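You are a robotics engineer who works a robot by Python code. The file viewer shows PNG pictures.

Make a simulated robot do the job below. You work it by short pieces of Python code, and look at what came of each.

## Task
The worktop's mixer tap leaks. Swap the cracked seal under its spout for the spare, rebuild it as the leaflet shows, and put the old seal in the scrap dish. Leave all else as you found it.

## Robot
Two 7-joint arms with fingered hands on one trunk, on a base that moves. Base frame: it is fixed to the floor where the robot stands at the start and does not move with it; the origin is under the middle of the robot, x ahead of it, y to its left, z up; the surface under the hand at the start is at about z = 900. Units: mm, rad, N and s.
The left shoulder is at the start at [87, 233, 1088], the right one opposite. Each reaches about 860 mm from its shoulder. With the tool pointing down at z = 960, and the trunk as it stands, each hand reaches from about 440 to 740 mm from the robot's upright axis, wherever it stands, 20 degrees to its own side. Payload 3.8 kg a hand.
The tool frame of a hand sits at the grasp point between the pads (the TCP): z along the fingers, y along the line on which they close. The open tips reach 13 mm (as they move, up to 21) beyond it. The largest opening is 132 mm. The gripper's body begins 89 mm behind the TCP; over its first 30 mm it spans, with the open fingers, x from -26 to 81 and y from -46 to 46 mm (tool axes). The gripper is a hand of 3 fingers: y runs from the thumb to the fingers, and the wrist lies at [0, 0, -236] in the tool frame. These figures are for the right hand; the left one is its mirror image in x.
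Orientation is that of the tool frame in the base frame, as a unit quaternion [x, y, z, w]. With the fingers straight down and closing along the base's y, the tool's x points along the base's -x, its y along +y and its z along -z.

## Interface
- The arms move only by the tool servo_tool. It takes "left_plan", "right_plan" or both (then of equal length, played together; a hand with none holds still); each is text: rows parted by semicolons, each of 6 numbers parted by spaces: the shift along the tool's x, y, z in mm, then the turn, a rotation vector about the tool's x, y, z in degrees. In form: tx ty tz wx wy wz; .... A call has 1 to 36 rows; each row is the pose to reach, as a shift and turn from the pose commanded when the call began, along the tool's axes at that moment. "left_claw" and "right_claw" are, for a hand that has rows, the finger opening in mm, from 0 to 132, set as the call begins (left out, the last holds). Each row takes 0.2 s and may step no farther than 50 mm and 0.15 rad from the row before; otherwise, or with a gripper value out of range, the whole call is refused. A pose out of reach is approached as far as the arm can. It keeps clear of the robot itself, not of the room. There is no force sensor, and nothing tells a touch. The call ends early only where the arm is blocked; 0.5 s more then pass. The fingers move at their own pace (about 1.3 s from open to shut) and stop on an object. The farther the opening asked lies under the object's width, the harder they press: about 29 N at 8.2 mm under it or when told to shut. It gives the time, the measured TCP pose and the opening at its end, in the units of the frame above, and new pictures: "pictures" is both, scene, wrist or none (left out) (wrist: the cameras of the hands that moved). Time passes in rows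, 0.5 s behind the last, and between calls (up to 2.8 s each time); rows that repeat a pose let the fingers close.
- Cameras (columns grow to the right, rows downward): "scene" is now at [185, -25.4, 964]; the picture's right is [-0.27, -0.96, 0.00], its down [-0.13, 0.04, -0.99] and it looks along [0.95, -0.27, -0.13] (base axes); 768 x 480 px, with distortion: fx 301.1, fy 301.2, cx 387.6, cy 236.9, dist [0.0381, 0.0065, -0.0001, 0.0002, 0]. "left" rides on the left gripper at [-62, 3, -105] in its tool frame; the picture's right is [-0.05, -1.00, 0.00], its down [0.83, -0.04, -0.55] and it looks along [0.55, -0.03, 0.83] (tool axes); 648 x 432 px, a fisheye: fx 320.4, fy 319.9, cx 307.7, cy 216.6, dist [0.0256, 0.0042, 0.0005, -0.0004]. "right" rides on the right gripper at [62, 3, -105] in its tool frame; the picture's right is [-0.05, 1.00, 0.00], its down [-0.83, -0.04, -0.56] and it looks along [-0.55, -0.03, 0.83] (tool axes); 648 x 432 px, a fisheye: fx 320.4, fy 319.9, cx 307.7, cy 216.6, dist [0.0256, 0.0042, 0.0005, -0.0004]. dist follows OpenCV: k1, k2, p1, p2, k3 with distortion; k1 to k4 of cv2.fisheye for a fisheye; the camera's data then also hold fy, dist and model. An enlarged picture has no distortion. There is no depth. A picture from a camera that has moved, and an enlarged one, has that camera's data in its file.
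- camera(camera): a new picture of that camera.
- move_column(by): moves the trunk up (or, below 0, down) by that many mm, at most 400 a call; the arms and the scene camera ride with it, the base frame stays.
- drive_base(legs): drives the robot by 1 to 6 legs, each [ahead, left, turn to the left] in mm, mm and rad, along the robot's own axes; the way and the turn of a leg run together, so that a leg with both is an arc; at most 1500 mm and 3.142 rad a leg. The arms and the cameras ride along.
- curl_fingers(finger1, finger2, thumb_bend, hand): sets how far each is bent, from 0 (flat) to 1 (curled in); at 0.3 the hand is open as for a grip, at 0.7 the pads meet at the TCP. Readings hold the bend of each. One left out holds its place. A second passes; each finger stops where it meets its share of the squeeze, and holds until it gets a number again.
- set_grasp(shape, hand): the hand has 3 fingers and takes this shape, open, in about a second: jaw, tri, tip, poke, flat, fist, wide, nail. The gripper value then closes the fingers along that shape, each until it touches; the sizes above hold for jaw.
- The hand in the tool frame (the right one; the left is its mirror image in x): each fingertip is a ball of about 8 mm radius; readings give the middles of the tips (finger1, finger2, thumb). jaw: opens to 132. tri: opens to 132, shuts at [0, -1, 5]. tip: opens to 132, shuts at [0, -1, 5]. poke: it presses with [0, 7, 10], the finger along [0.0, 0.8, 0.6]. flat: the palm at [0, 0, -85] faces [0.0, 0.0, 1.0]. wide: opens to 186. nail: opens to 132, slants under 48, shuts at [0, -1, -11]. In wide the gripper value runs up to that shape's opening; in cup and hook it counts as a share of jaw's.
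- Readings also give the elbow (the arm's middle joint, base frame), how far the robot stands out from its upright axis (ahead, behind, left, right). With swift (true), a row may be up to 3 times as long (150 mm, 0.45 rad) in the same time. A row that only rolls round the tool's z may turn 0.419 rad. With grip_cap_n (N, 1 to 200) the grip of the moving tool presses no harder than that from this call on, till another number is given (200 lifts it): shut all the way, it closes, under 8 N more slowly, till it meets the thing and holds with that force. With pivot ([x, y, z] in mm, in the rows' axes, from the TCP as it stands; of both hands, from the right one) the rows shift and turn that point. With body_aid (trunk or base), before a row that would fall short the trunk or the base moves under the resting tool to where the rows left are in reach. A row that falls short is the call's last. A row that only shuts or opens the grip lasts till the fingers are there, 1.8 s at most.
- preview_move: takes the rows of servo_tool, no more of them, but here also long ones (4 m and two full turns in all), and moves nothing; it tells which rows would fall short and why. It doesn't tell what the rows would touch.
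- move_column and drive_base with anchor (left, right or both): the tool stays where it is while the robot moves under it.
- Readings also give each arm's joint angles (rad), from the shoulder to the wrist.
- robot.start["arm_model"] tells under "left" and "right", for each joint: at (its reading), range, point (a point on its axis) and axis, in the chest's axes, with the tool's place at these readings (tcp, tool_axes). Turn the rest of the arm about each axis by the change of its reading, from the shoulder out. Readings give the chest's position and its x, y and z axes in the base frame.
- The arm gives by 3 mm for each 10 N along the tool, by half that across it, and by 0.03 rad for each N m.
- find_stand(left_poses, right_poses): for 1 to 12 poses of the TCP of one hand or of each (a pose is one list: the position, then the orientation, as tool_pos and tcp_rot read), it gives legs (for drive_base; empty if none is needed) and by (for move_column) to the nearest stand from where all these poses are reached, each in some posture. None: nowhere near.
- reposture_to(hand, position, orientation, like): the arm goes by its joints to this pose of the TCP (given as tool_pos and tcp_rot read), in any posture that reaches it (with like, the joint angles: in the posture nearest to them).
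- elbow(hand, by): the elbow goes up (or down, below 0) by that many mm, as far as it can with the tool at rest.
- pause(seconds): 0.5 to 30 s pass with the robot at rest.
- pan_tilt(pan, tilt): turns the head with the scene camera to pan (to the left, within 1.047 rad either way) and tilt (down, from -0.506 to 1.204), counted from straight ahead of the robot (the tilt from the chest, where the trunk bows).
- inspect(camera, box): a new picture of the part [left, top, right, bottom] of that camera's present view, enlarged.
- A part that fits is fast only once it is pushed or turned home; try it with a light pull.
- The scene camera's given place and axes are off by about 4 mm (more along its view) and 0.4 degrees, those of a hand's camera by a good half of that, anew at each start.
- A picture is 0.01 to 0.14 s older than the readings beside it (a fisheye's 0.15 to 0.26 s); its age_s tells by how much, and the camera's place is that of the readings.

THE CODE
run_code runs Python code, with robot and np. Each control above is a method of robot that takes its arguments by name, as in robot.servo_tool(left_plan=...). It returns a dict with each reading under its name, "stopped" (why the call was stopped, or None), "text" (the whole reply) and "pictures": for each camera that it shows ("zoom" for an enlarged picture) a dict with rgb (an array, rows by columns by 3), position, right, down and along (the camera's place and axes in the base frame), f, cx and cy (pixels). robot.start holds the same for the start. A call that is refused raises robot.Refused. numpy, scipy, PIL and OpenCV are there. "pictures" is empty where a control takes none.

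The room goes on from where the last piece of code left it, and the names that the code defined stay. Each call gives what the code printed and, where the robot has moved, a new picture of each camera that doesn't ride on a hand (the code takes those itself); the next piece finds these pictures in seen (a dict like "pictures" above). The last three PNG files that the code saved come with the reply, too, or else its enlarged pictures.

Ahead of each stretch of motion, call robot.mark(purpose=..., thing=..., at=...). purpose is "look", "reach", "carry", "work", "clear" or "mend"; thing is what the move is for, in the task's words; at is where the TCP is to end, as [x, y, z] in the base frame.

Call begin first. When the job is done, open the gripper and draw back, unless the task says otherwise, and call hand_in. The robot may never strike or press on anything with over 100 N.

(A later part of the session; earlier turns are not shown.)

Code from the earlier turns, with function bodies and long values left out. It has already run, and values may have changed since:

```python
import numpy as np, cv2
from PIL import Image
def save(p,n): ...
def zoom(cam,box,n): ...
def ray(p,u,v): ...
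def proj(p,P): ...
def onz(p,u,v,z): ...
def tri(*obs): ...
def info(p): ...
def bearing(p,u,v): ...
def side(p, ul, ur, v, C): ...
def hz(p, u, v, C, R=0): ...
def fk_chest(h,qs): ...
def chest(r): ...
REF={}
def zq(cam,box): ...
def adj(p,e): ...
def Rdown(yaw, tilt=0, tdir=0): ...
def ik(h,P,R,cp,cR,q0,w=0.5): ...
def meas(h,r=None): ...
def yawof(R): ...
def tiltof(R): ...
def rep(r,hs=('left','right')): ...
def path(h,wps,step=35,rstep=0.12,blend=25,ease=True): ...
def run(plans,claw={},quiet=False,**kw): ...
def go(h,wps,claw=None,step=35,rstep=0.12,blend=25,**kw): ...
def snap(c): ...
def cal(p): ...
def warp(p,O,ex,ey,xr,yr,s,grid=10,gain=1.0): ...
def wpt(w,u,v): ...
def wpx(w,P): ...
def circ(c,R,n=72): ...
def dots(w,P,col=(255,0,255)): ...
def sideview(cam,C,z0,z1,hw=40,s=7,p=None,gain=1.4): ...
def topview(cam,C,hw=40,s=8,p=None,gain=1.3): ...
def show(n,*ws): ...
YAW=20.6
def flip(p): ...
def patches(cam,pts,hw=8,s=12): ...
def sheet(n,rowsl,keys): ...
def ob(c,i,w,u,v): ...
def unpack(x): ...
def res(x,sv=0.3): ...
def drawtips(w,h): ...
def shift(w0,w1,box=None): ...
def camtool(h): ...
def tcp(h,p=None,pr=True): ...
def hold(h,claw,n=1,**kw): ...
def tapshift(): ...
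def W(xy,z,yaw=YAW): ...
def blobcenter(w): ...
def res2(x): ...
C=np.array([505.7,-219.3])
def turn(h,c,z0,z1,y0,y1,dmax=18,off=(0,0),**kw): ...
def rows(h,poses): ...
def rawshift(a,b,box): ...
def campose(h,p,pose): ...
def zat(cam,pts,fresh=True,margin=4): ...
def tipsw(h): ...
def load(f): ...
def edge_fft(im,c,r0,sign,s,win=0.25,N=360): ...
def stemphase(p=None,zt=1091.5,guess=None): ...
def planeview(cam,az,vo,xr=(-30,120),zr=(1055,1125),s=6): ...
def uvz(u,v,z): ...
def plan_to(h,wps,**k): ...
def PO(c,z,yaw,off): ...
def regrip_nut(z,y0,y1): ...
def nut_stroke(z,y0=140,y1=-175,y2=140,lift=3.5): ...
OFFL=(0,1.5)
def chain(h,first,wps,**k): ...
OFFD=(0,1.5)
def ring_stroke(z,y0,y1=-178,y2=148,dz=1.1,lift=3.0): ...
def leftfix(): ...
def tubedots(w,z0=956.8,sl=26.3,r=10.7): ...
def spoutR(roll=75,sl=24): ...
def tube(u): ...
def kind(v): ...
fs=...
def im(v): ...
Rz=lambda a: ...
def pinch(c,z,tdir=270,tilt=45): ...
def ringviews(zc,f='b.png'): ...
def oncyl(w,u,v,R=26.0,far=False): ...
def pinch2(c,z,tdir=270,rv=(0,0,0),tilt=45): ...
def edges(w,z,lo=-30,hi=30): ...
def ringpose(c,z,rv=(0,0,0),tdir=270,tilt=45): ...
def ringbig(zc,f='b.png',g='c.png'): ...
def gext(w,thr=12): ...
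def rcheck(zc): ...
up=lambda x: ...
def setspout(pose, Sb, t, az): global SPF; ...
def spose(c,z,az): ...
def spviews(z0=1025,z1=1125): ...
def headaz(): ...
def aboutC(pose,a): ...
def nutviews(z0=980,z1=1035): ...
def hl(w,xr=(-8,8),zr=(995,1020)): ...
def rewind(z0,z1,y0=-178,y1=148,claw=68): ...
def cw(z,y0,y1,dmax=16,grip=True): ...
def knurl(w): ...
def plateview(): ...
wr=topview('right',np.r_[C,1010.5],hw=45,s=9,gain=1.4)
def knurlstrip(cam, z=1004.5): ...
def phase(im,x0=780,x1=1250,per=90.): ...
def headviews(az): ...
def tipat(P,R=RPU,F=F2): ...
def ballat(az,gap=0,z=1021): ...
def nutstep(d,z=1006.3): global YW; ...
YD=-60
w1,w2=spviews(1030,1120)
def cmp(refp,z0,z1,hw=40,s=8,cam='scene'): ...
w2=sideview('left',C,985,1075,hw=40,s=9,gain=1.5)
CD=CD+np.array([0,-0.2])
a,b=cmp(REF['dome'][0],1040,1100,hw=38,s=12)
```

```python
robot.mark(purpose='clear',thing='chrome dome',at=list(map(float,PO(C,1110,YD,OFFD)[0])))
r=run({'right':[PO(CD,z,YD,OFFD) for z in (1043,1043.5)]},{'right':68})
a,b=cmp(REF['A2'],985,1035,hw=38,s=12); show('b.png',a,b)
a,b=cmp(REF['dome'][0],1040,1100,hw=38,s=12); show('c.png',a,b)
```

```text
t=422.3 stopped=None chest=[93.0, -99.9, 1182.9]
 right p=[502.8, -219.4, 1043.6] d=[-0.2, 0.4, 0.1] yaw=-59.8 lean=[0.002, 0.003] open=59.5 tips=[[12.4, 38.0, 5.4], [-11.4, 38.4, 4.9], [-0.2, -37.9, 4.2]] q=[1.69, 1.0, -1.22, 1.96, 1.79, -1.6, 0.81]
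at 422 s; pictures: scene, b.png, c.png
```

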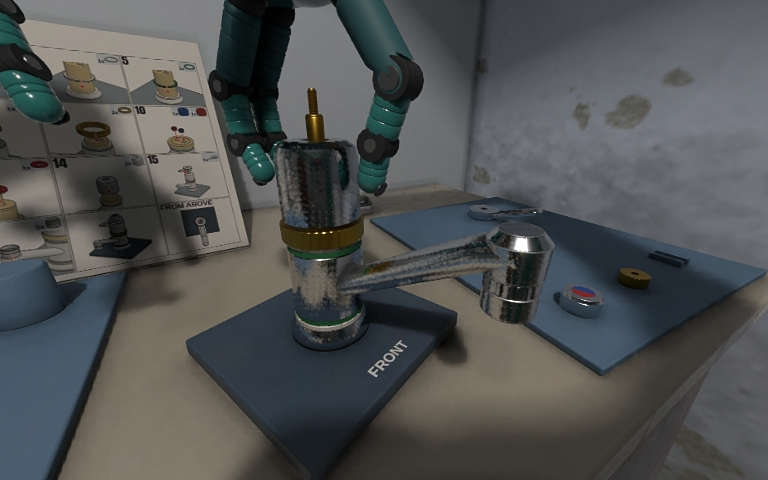

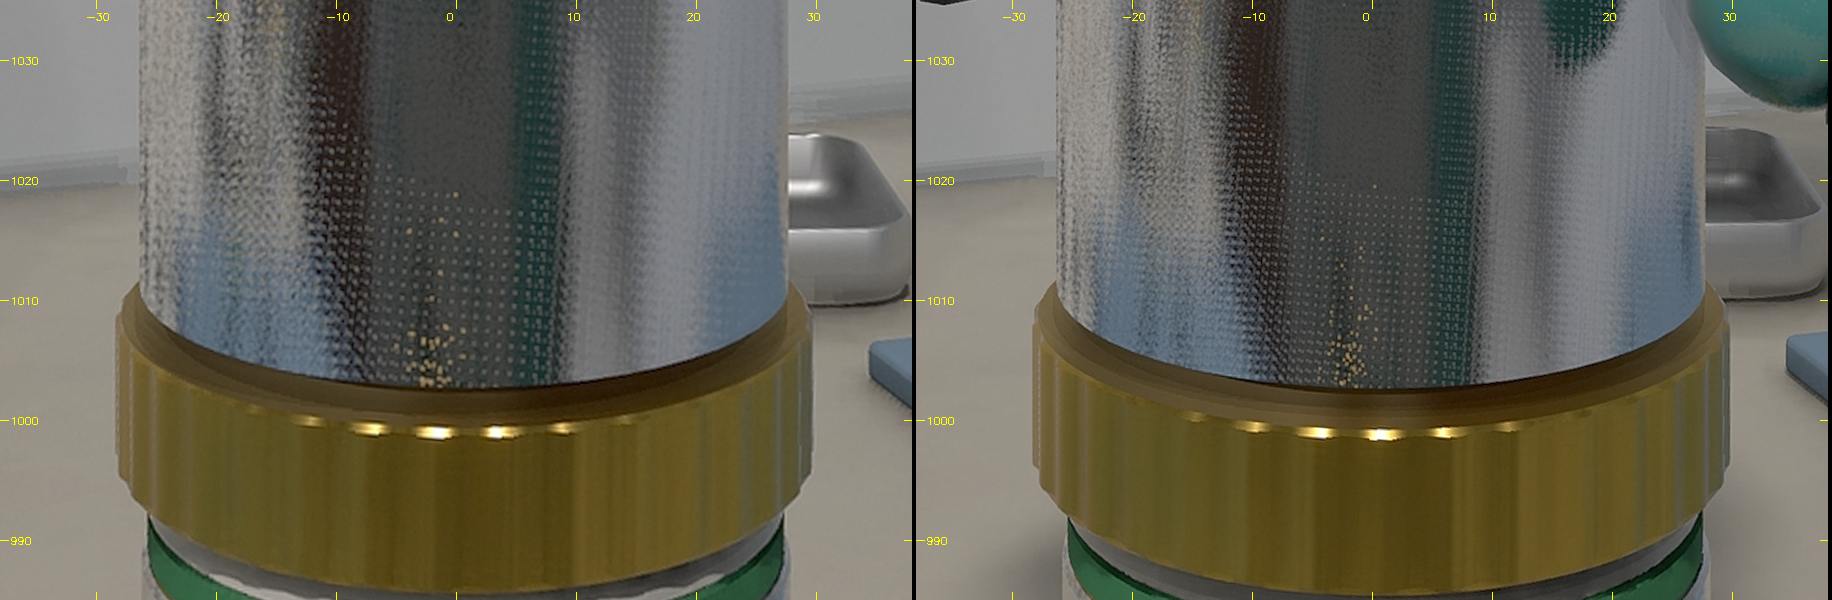

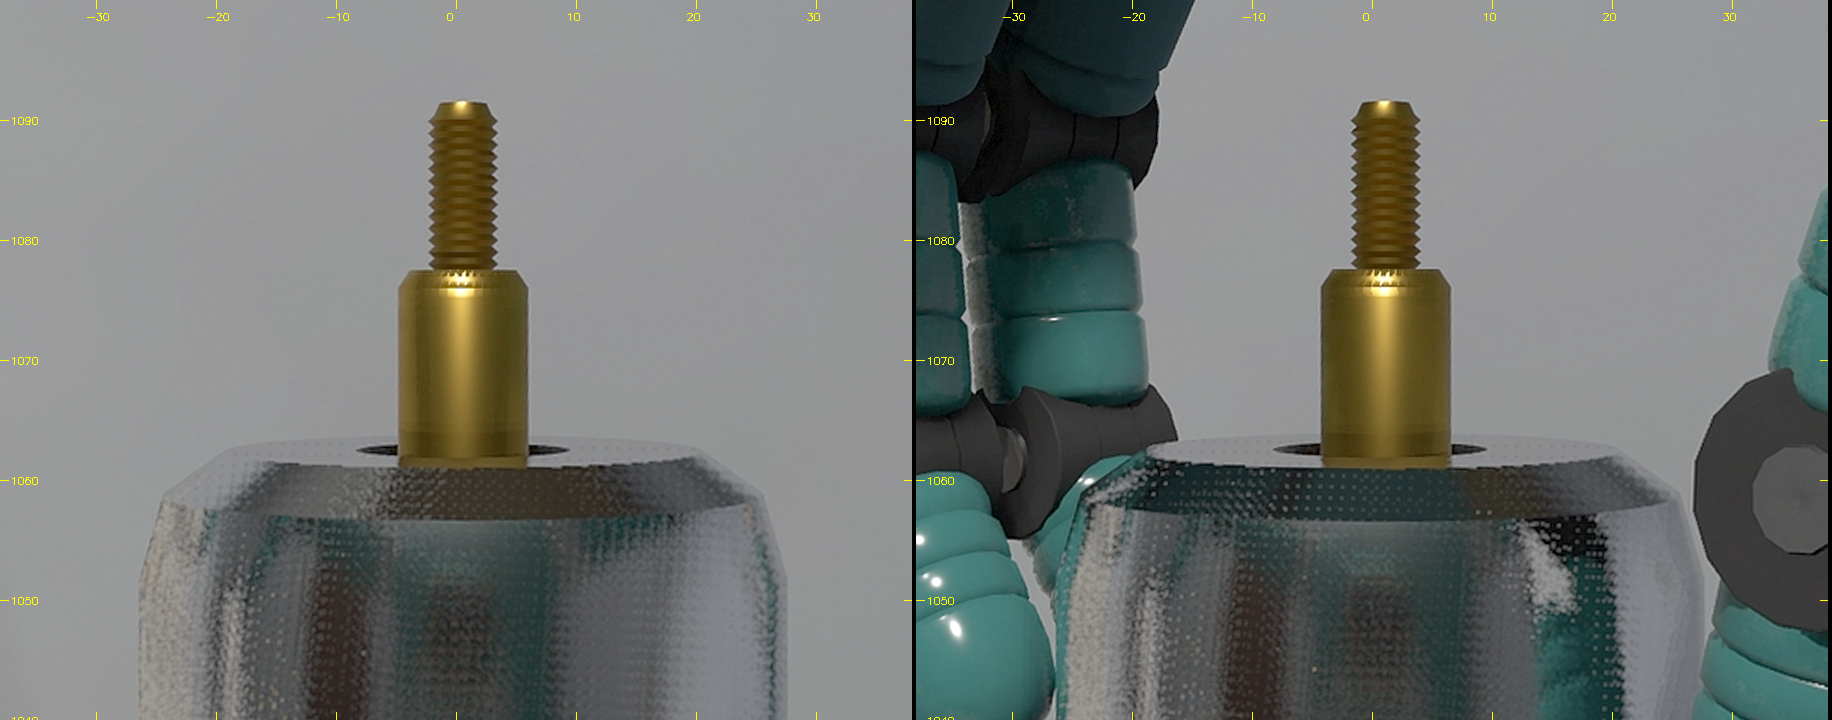

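```python
LV=np.array([649.5,-559.5])
wps=[PO(C,1075,YD,OFFD),PO(C,1122,YD+8,OFFD),PO((560,-380),1080,-20,OFFL),PO(LV,985,YAW-2,OFFL),PO(LV,946,YAW,OFFL)]
ps,t=plan_to('right',wps,step=32,rstep=0.13,blend=18); print(len(ps),t[:80]); print([(p-np.r_[C,0]).round(0).tolist() for p,R in ps[:8]])
robot.mark(purpose='reach',thing='lever',at=list(map(float,PO(LV,922,YAW,OFFL)[0])))
r=run({'right':ps},{'right':64})
w=topview('right',np.r_[LV,925.3],hw=100,s=5,gain=1.5); dots(w,circ(np.r_[LV,925.3],24.75)); dots(w,circ(np.r_[LV,925.3],5.8,24))
u=np.array([np.cos(np.radians(200.6)),np.sin(np.radians(200.6))]); dots(w,[np.r_[LV+k*u,925.3+max(0,k-25)*0.16] for k in range(0,100,5)],(0,255,255))
w2=topview('right',np.r_[LV,925.3],hw=40,s=11,gain=1.5); dots(w2,circ(np.r_[LV,925.3],24.75)); dots(w2,circ(np.r_[LV,925.3],5.8,24))
show('b.png',w,w2)
```

```text
18 every row is in reach
right fingertips at the last pose, as now bent (base frame
[[-2.0, -1.0, 1060.0], [-1.0, -1.0, 1091.0], [0.0, -6.0, 1116.0], [9.0, -29.0, 1115.0], [18.0, -58.0, 1107.0], [28.0, -86.0, 1100.0], [38.0, -114.0, 1092.0], [47.0, -143.0, 1085.0]]
t=426.5 stopped=None chest=[93.0, -100.4, 1182.5]
 right p=[650.6, -560.2, 946.3] d=[0.6, 0.7, 0.3] yaw=20.5 lean=[0.002, 0.0] open=63.8 tips=[[11.6, 39.9, 4.9], [-11.7, 39.7, 5.1], [0.5, -41.6, 4.0]] q=[1.33, 1.2, -1.17, 1.08, 1.62, -1.52, -1.77]
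at 426 s; pictures: scene, b.png
```

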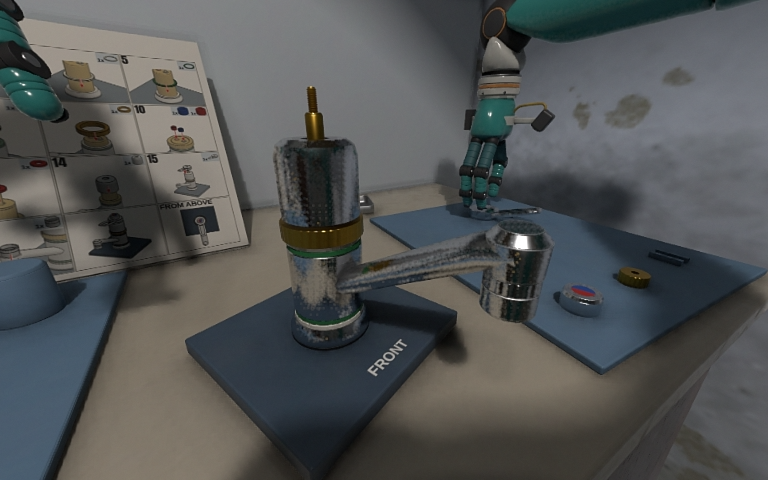

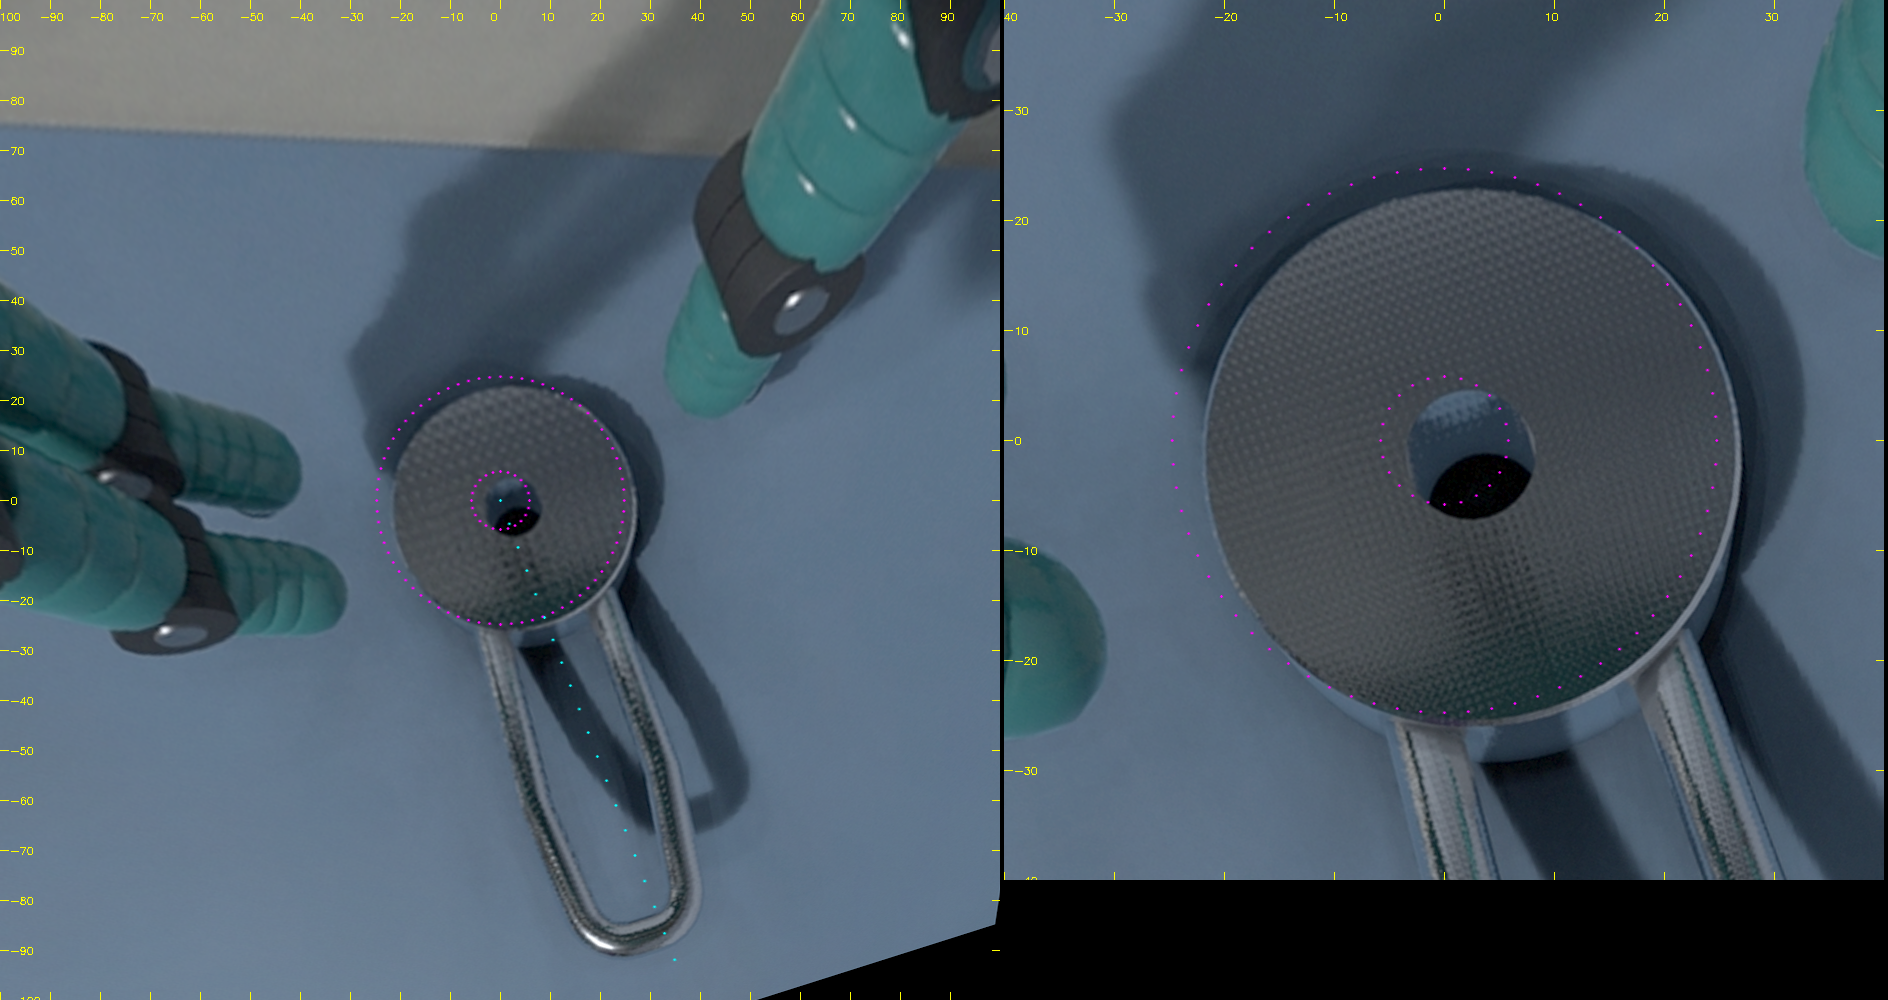

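```python
LV=np.array([648.7,-561.8]); YL=16.0
r=go('right',[PO(LV,922,YL,OFFL)],claw=60,step=9,rstep=0.05)
r=hold('right',34,n=3)
w2=topview('right',np.r_[LV,925.3],hw=40,s=11,gain=1.5); dots(w2,circ(np.r_[LV,925.3],5.8,24)); show('c.png',w2)
robot.mark(purpose='carry',thing='lever',at=list(map(float,PO(C,1075,YAW,OFFL)[0])))
wps=[PO(LV,955,YL,OFFL),PO((575,-390),1085,18,OFFL),PO(C+[18,-45],1128,YAW,OFFL),PO(C,1126,YAW,OFFL),PO(C,1109,YAW,OFFL)]
ps,t=plan_to('right',wps,step=30,blend=14); print(len(ps),t[:80]); print([(p-np.r_[C,0]).round(0).tolist() for p,R in ps[-8:]])
r=run({'right':ps})
w1,w2=spviews(1050,1130)
w=topview('right',np.r_[C,1112],hw=100,s=5,gain=1.5); dots(w,[np.r_[C+k*u,1112+max(0,k-25)*0.16] for k in range(0,100,5)],(0,255,255)); show('a.png',w)
```

```text
t=427.5 stopped=None chest=[93.0, -100.4, 1182.5]
 right p=[651.4, -563.1, 923.7] d=[2.3, 0.1, 1.7] yaw=15.9 lean=[0.002, -0.002] open=60.0 tips=[[11.4, 38.0, 5.7], [-12.6, 38.2, 4.9], [-0.3, -39.1, 3.7]] q=[1.29, 1.19, -1.17, 1.07, 1.61, -1.48, -1.7]
t=428.7 stopped=None chest=[93.0, -100.4, 1182.4]
 right p=[651.1, -563.2, 923.6] d=[2.0, 0.0, 1.6] yaw=15.9 lean=[0.002, 0.0] open=42.0 tips=[[11.6, 29.1, 4.8], [-11.7, 30.5, 5.1], [-0.7, -28.2, 3.3]] q=[1.29, 1.19, -1.17, 1.08, 1.61, -1.47, -1.7]
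17 every row is in reach
right fingertips at the last pose, as now bent (base frame
[[61.0, -151.0, 1092.0], [50.0, -124.0, 1101.0], [40.0, -98.0, 1110.0], [29.0, -72.0, 1119.0], [18.0, -45.0, 1127.0], [7.0, -17.0, 1127.0], [1.0, -2.0, 1119.0], [1.0, -1.0, 1109.0]]
t=432.6 stopped=None chest=[93.0, -100.5, 1182.6]
 right p=[506.4, -221.9, 1109.6] d=[0.2, -1.2, 0.6] yaw=20.5 lean=[-0.001, 0.004] open=42.0 tips=[[11.6, 29.1, 4.8], [-11.7, 30.5, 5.1], [-0.7, -28.2, 3.3]] q=[1.74, 0.99, -1.08, 1.88, 1.87, -1.76, -0.61]
at 433 s; pictures: scene, c.png, b.png, a.png
```

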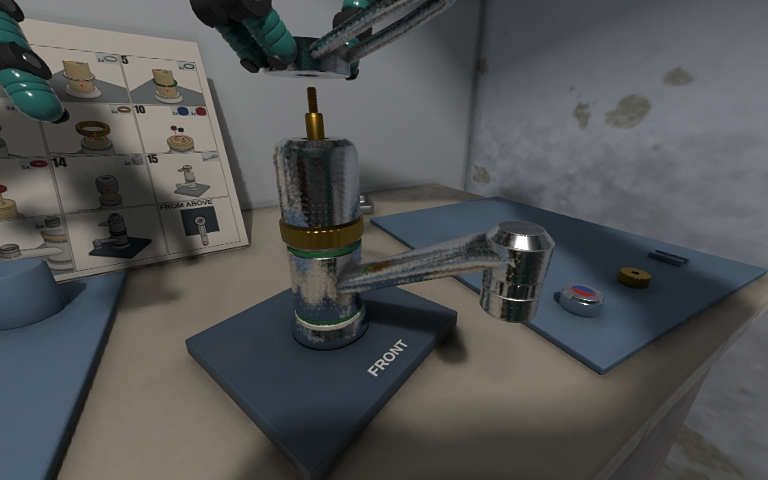

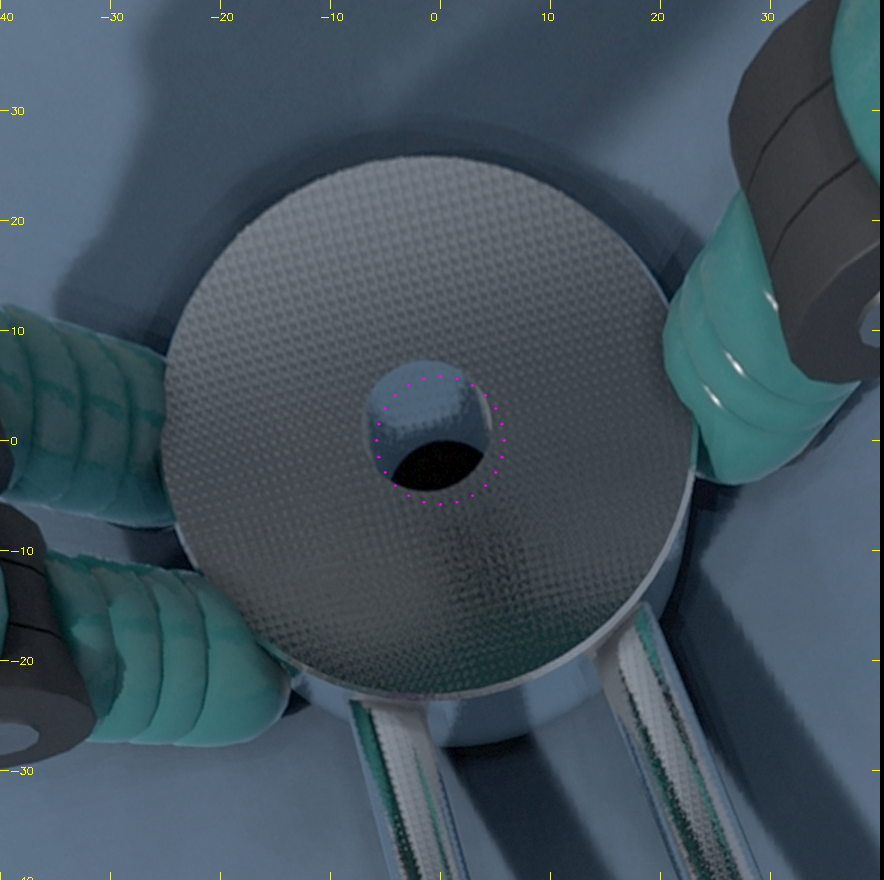

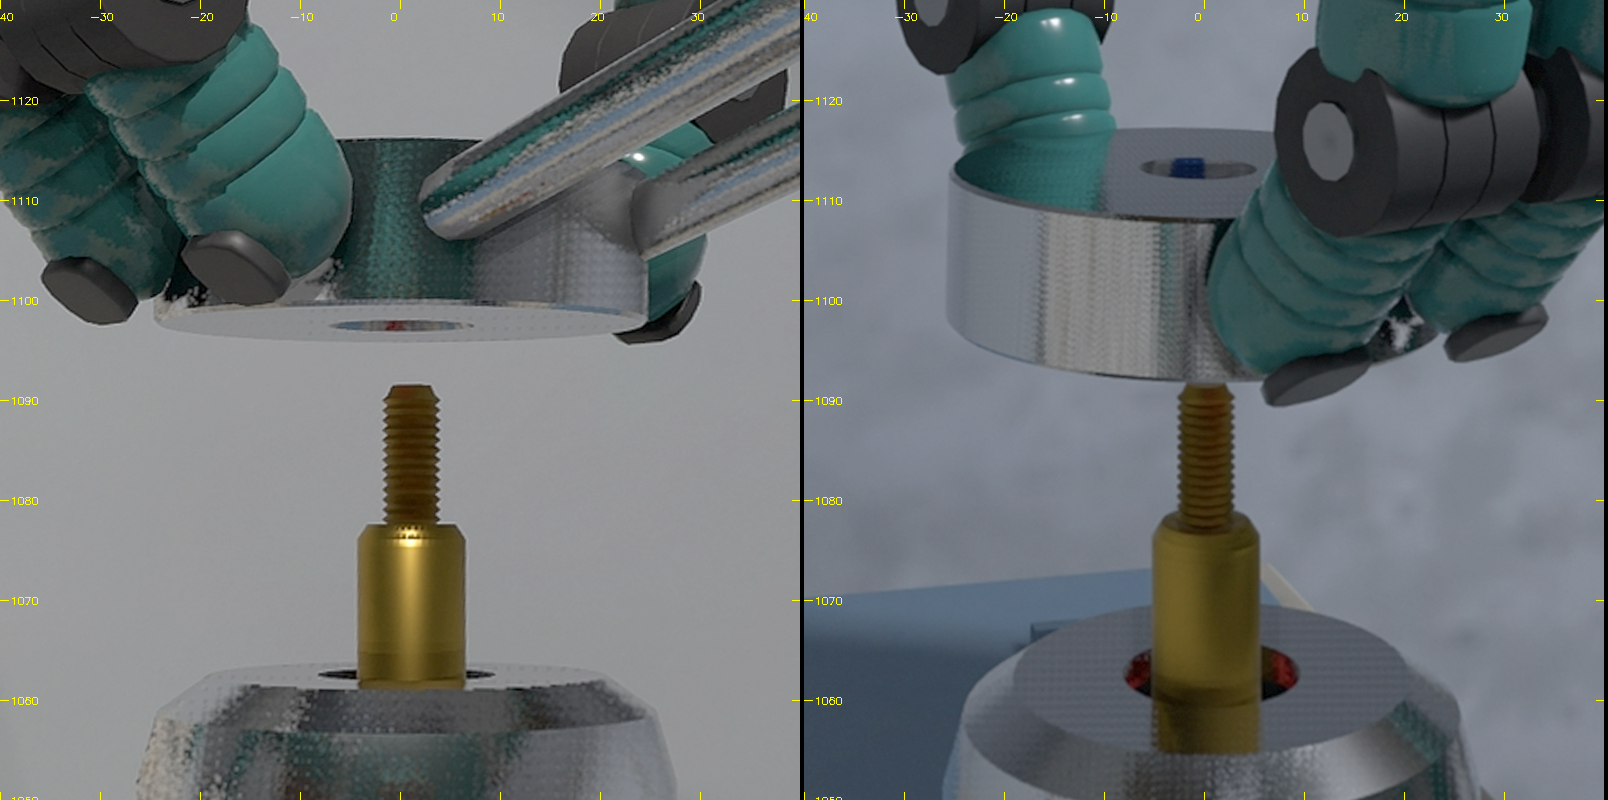

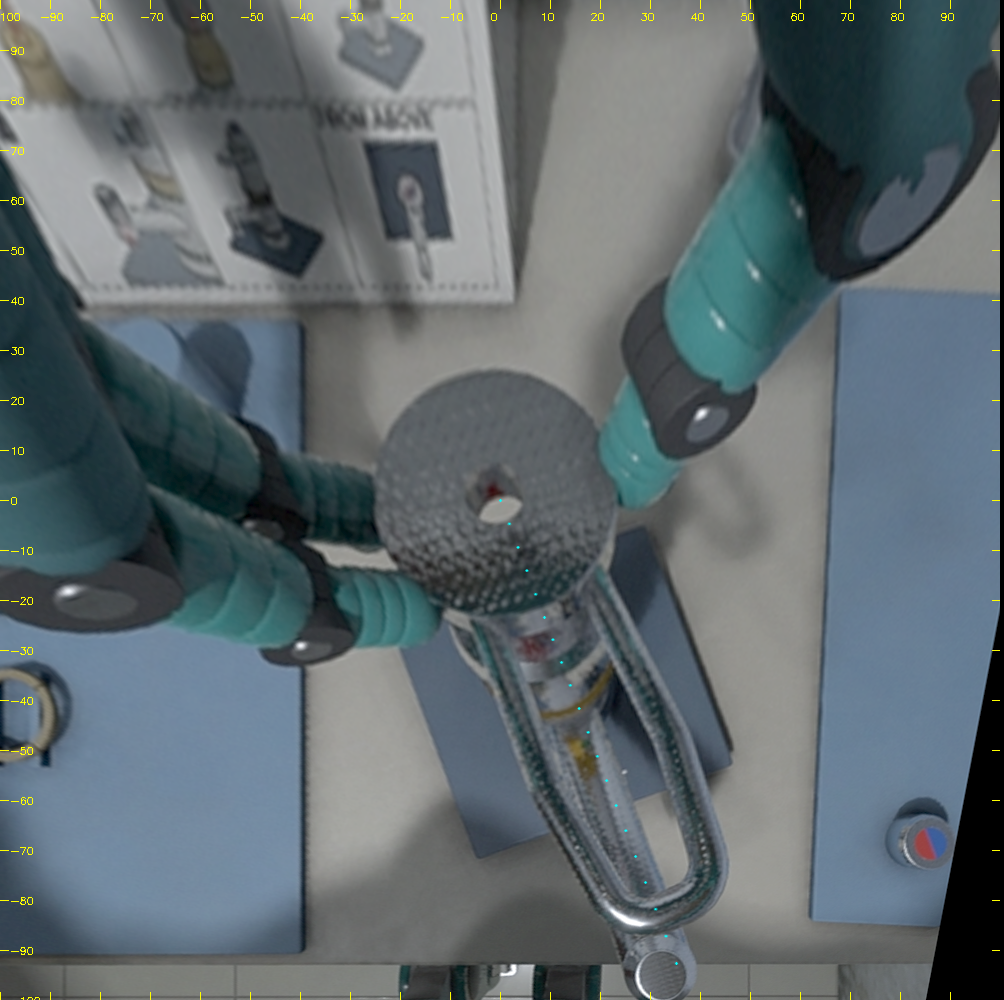

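```python
CV=C+np.array([-1.05,-0.7]); YL=19.5
r=run({'right':[PO(CV,z,YL,OFFL) for z in (1107,1103,1098,1093.5,1090,1087.5,1084.5,1081,1078,1076)]})
print([ (k,type(REF[k])) for k in ('stem','nut','A1')])
st=REF['stem'][0] if isinstance(REF['stem'],list) else REF['stem']
a,b=cmp(st,1050,1100,hw=38,s=12); show('b.png',a,b)
w2=sideview('left',C,1045,1100,hw=40,s=11,gain=1.5); show('c.png',w2)
```

```text
t=434.8 stopped=None chest=[93.1, -100.6, 1183.1]
 right p=[504.6, -223.3, 1075.0] d=[-0.6, -1.9, -1.0] yaw=19.7 lean=[0.002, 0.002] open=42.0 tips=[[11.6, 29.1, 4.8], [-11.7, 30.5, 5.1], [-0.7, -28.2, 3.3]] q=[1.7, 1.0, -1.12, 1.93, 1.83, -1.7, -0.58]
[('stem', <class 'list'>), ('nut', <class 'list'>), ('A1', <class 'dict'>)]
at 435 s; pictures: scene, b.png, c.png
```

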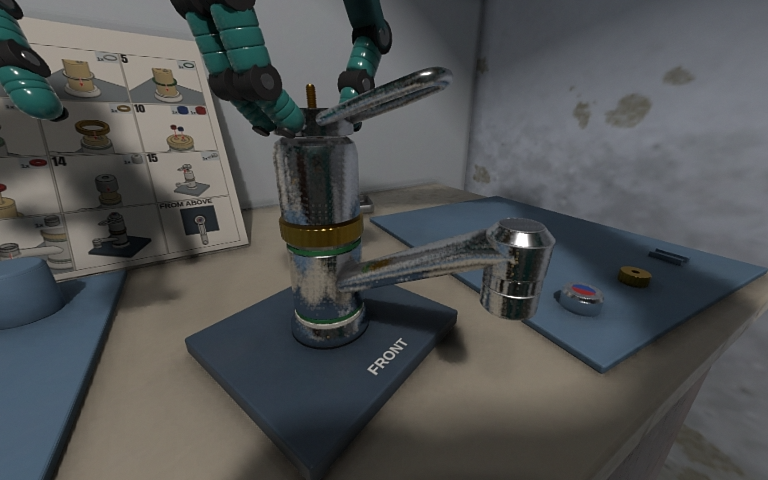

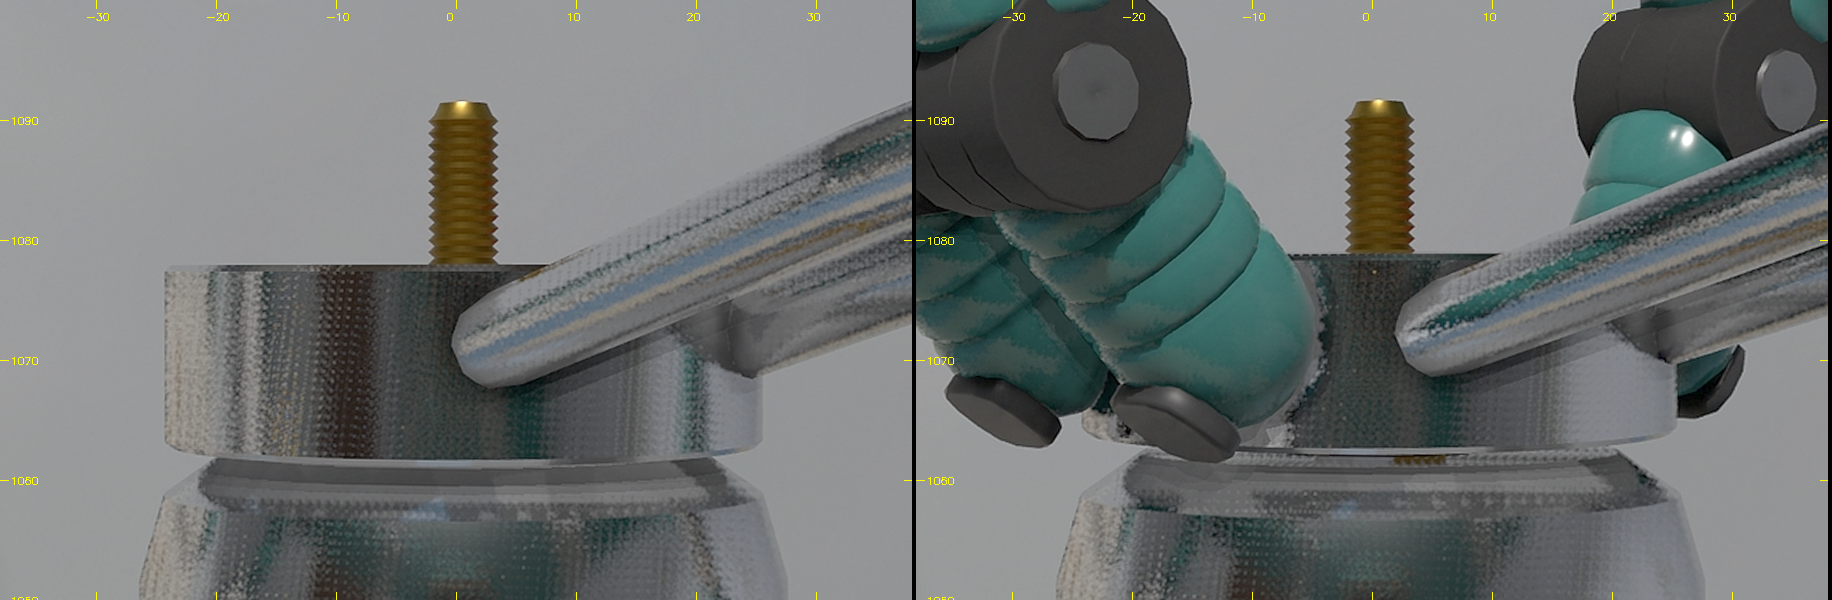

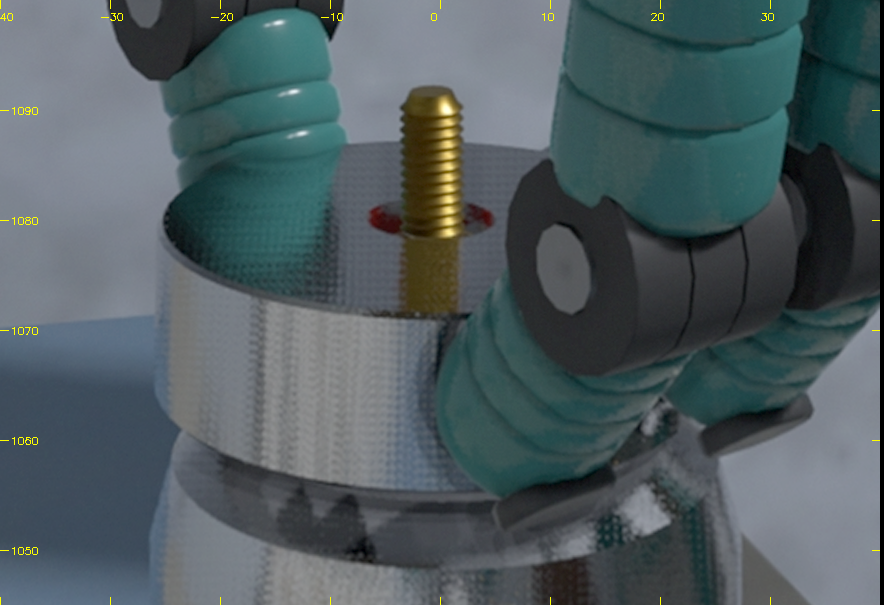

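```python
robot.mark(purpose='work',thing='lever',at=list(map(float,PO(CV,1074.5,YL,OFFL)[0])))
CV=CV+np.array([-0.6,0.2])
r=run({'right':[PO(CV,z,YL,OFFL) for z in (1074.8,1073.2,1072)]}); 
a,b=cmp(REF['A1'],1050,1100,hw=38,s=12); 
robot.mark(purpose='clear',thing='lever',at=list(map(float,PO(C,1115,YL,OFFL)[0])))
r=run({'right':[PO(CV,z,YL,OFFL) for z in (1073.8,1074.5)]},{'right':62})
show('b.png',a,b)
```

```text
t=435.6 stopped=None chest=[93.4, -100.8, 1184.0]
 right p=[504.4, -222.9, 1073.9] d=[-0.2, -1.7, 1.9] yaw=19.7 lean=[0.003, 0.005] open=41.6 tips=[[12.4, 28.1, 5.5], [-12.4, 29.3, 5.3], [-0.7, -28.2, 3.3]] q=[1.7, 1.0, -1.12, 1.93, 1.82, -1.69, -0.58]
t=436.5 stopped=None chest=[94.0, -101.3, 1182.2]
 right p=[505.8, -222.4, 1075.7] d=[1.2, -1.2, 1.2] yaw=19.7 lean=[0.001, 0.004] open=55.0 tips=[[11.9, 35.5, 4.8], [-11.7, 36.4, 6.2], [0.6, -35.6, 3.9]] q=[1.7, 1.0, -1.12, 1.93, 1.82, -1.7, -0.58]
at 437 s; pictures: scene, b.png
```

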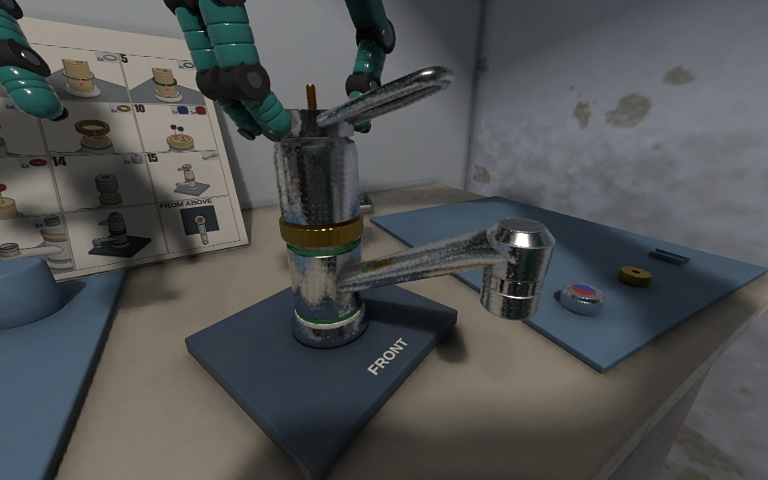

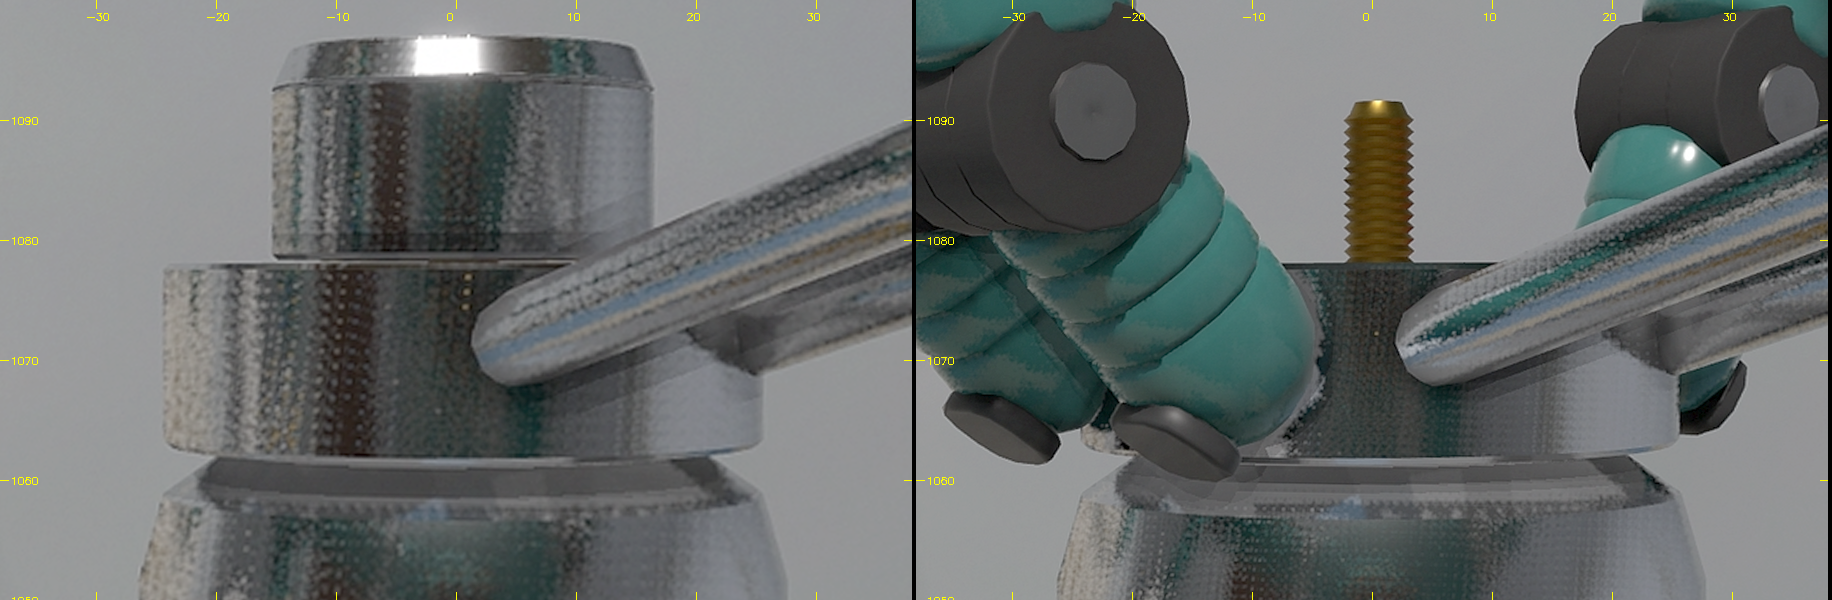

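```python
a,b=cmp(REF['A1'],1050,1100,hw=38,s=12); show('c.png',a,b)
a,b=cmp(REF['B1'],1045,1110,hw=40,s=11,cam='left'); show('a.png',a,b)
```

```text
at 437 s; pictures: c.png, a.png
```

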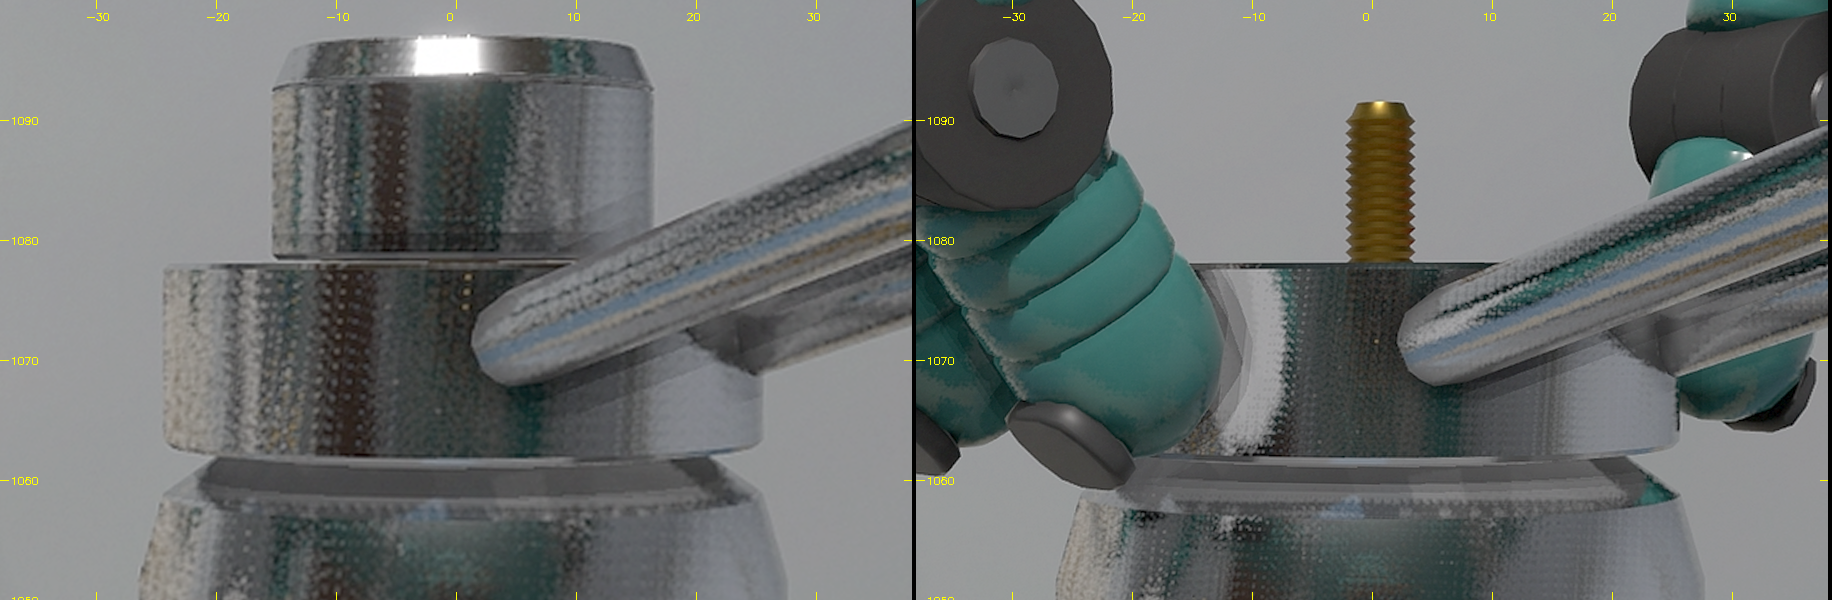

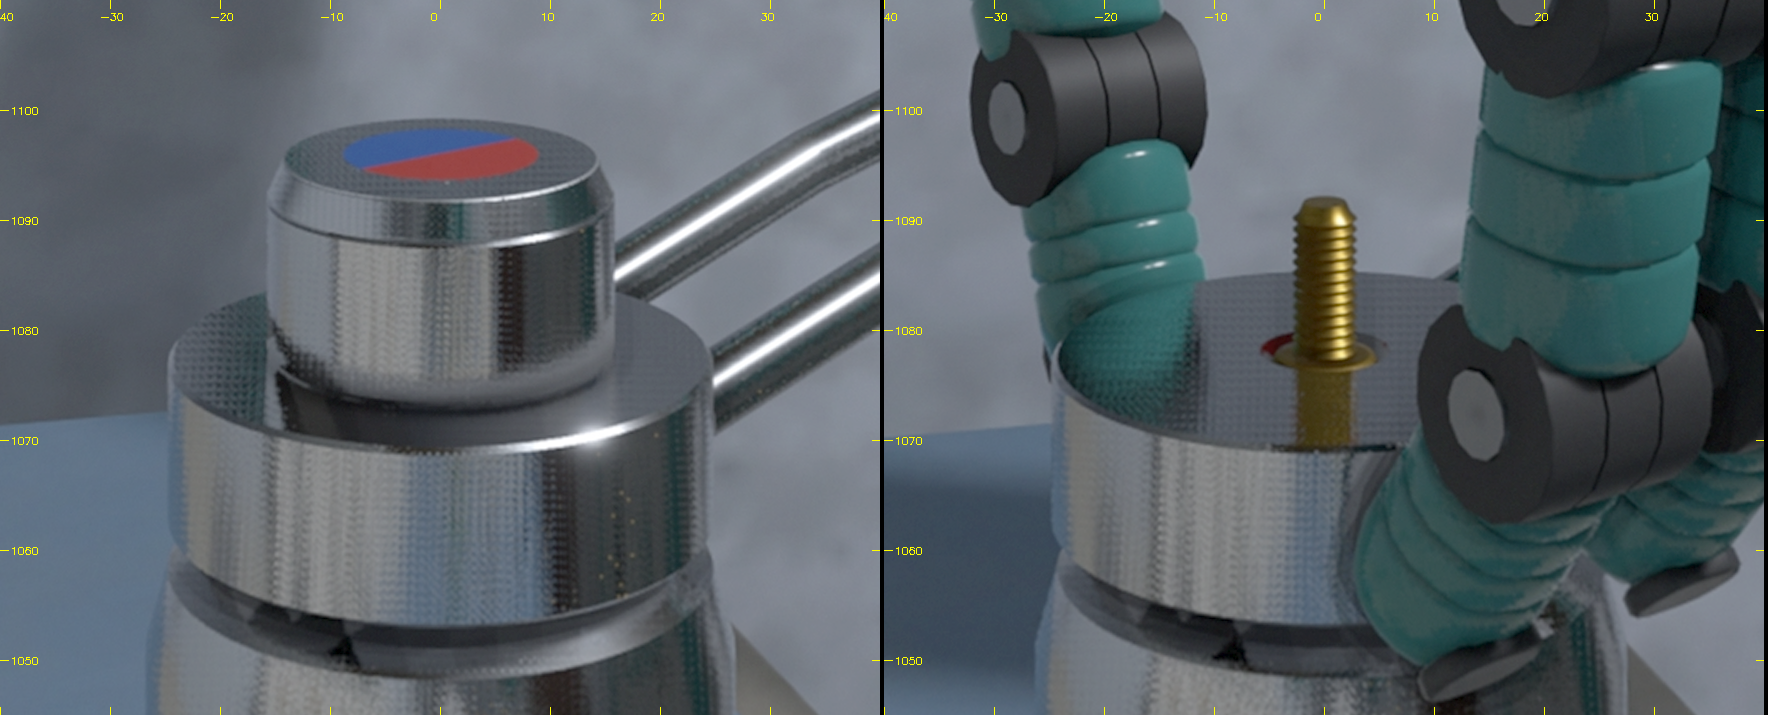

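```python
ims=[]
for f in fs[:110]:
    if 'zoom' in f:
        p=load(f); d=p['along']; 
        if p['position'][0]<200 and p['position'][2]<1000:
            t=(765-p['position'][0])/d[0]; X=p['position']+t*d
            if -130<X[1]<260 and 900<X[2]<1200: ims.append((f,X.round().tolist(),round(float(p['f']))))
print(ims)
big=[load(f)['rgb'] for f,_,ff in ims if ff>1400][:9]
while len(big)%3: big.append(np.zeros_like(big[0]))
rs=lambda x: np.array(Image.fromarray(x).resize((660,412),Image.LANCZOS))
Image.fromarray(np.vstack([np.hstack([rs(b) for b in big[i:i+3]]) for i in range(0,len(big),3)])).save('b.png')
```

```text
[]
Traceback (most recent call last):
  File "code189", line 12, in <module>
    Image.fromarray(np.vstack([np.hstack([rs(b) for b in big[i:i+3]]) for i in range(0,len(big),3)])).save('b.png')
                    ~~~~~~~~~^^^^^^^^^^^^^^^^^^^^^^^^^^^^^^^^^^^^^^^^^^^^^^^^^^^^^^^^^^^^^^^^^^^^^^^
ValueError: need at least one array to concatenate
at 437 s; pictures: none, as the robot has not moved
```

```python
z=robot.inspect(camera='scene',box=[0,100,250,280])['pictures']['zoom']; a=(255*(z['rgb']/255.)**(1/1.5)).astype(np.uint8)
Image.fromarray(a).resize((a.shape[1]*2,a.shape[0]*2),Image.LANCZOS).save('b.png')
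p=REF['S0']; Image.fromarray(p['rgb'][70:235,115:400]).resize((1710,990),Image.LANCZOS).save('c.png')
```

```text
at 437 s; pictures: b.png, c.png
```

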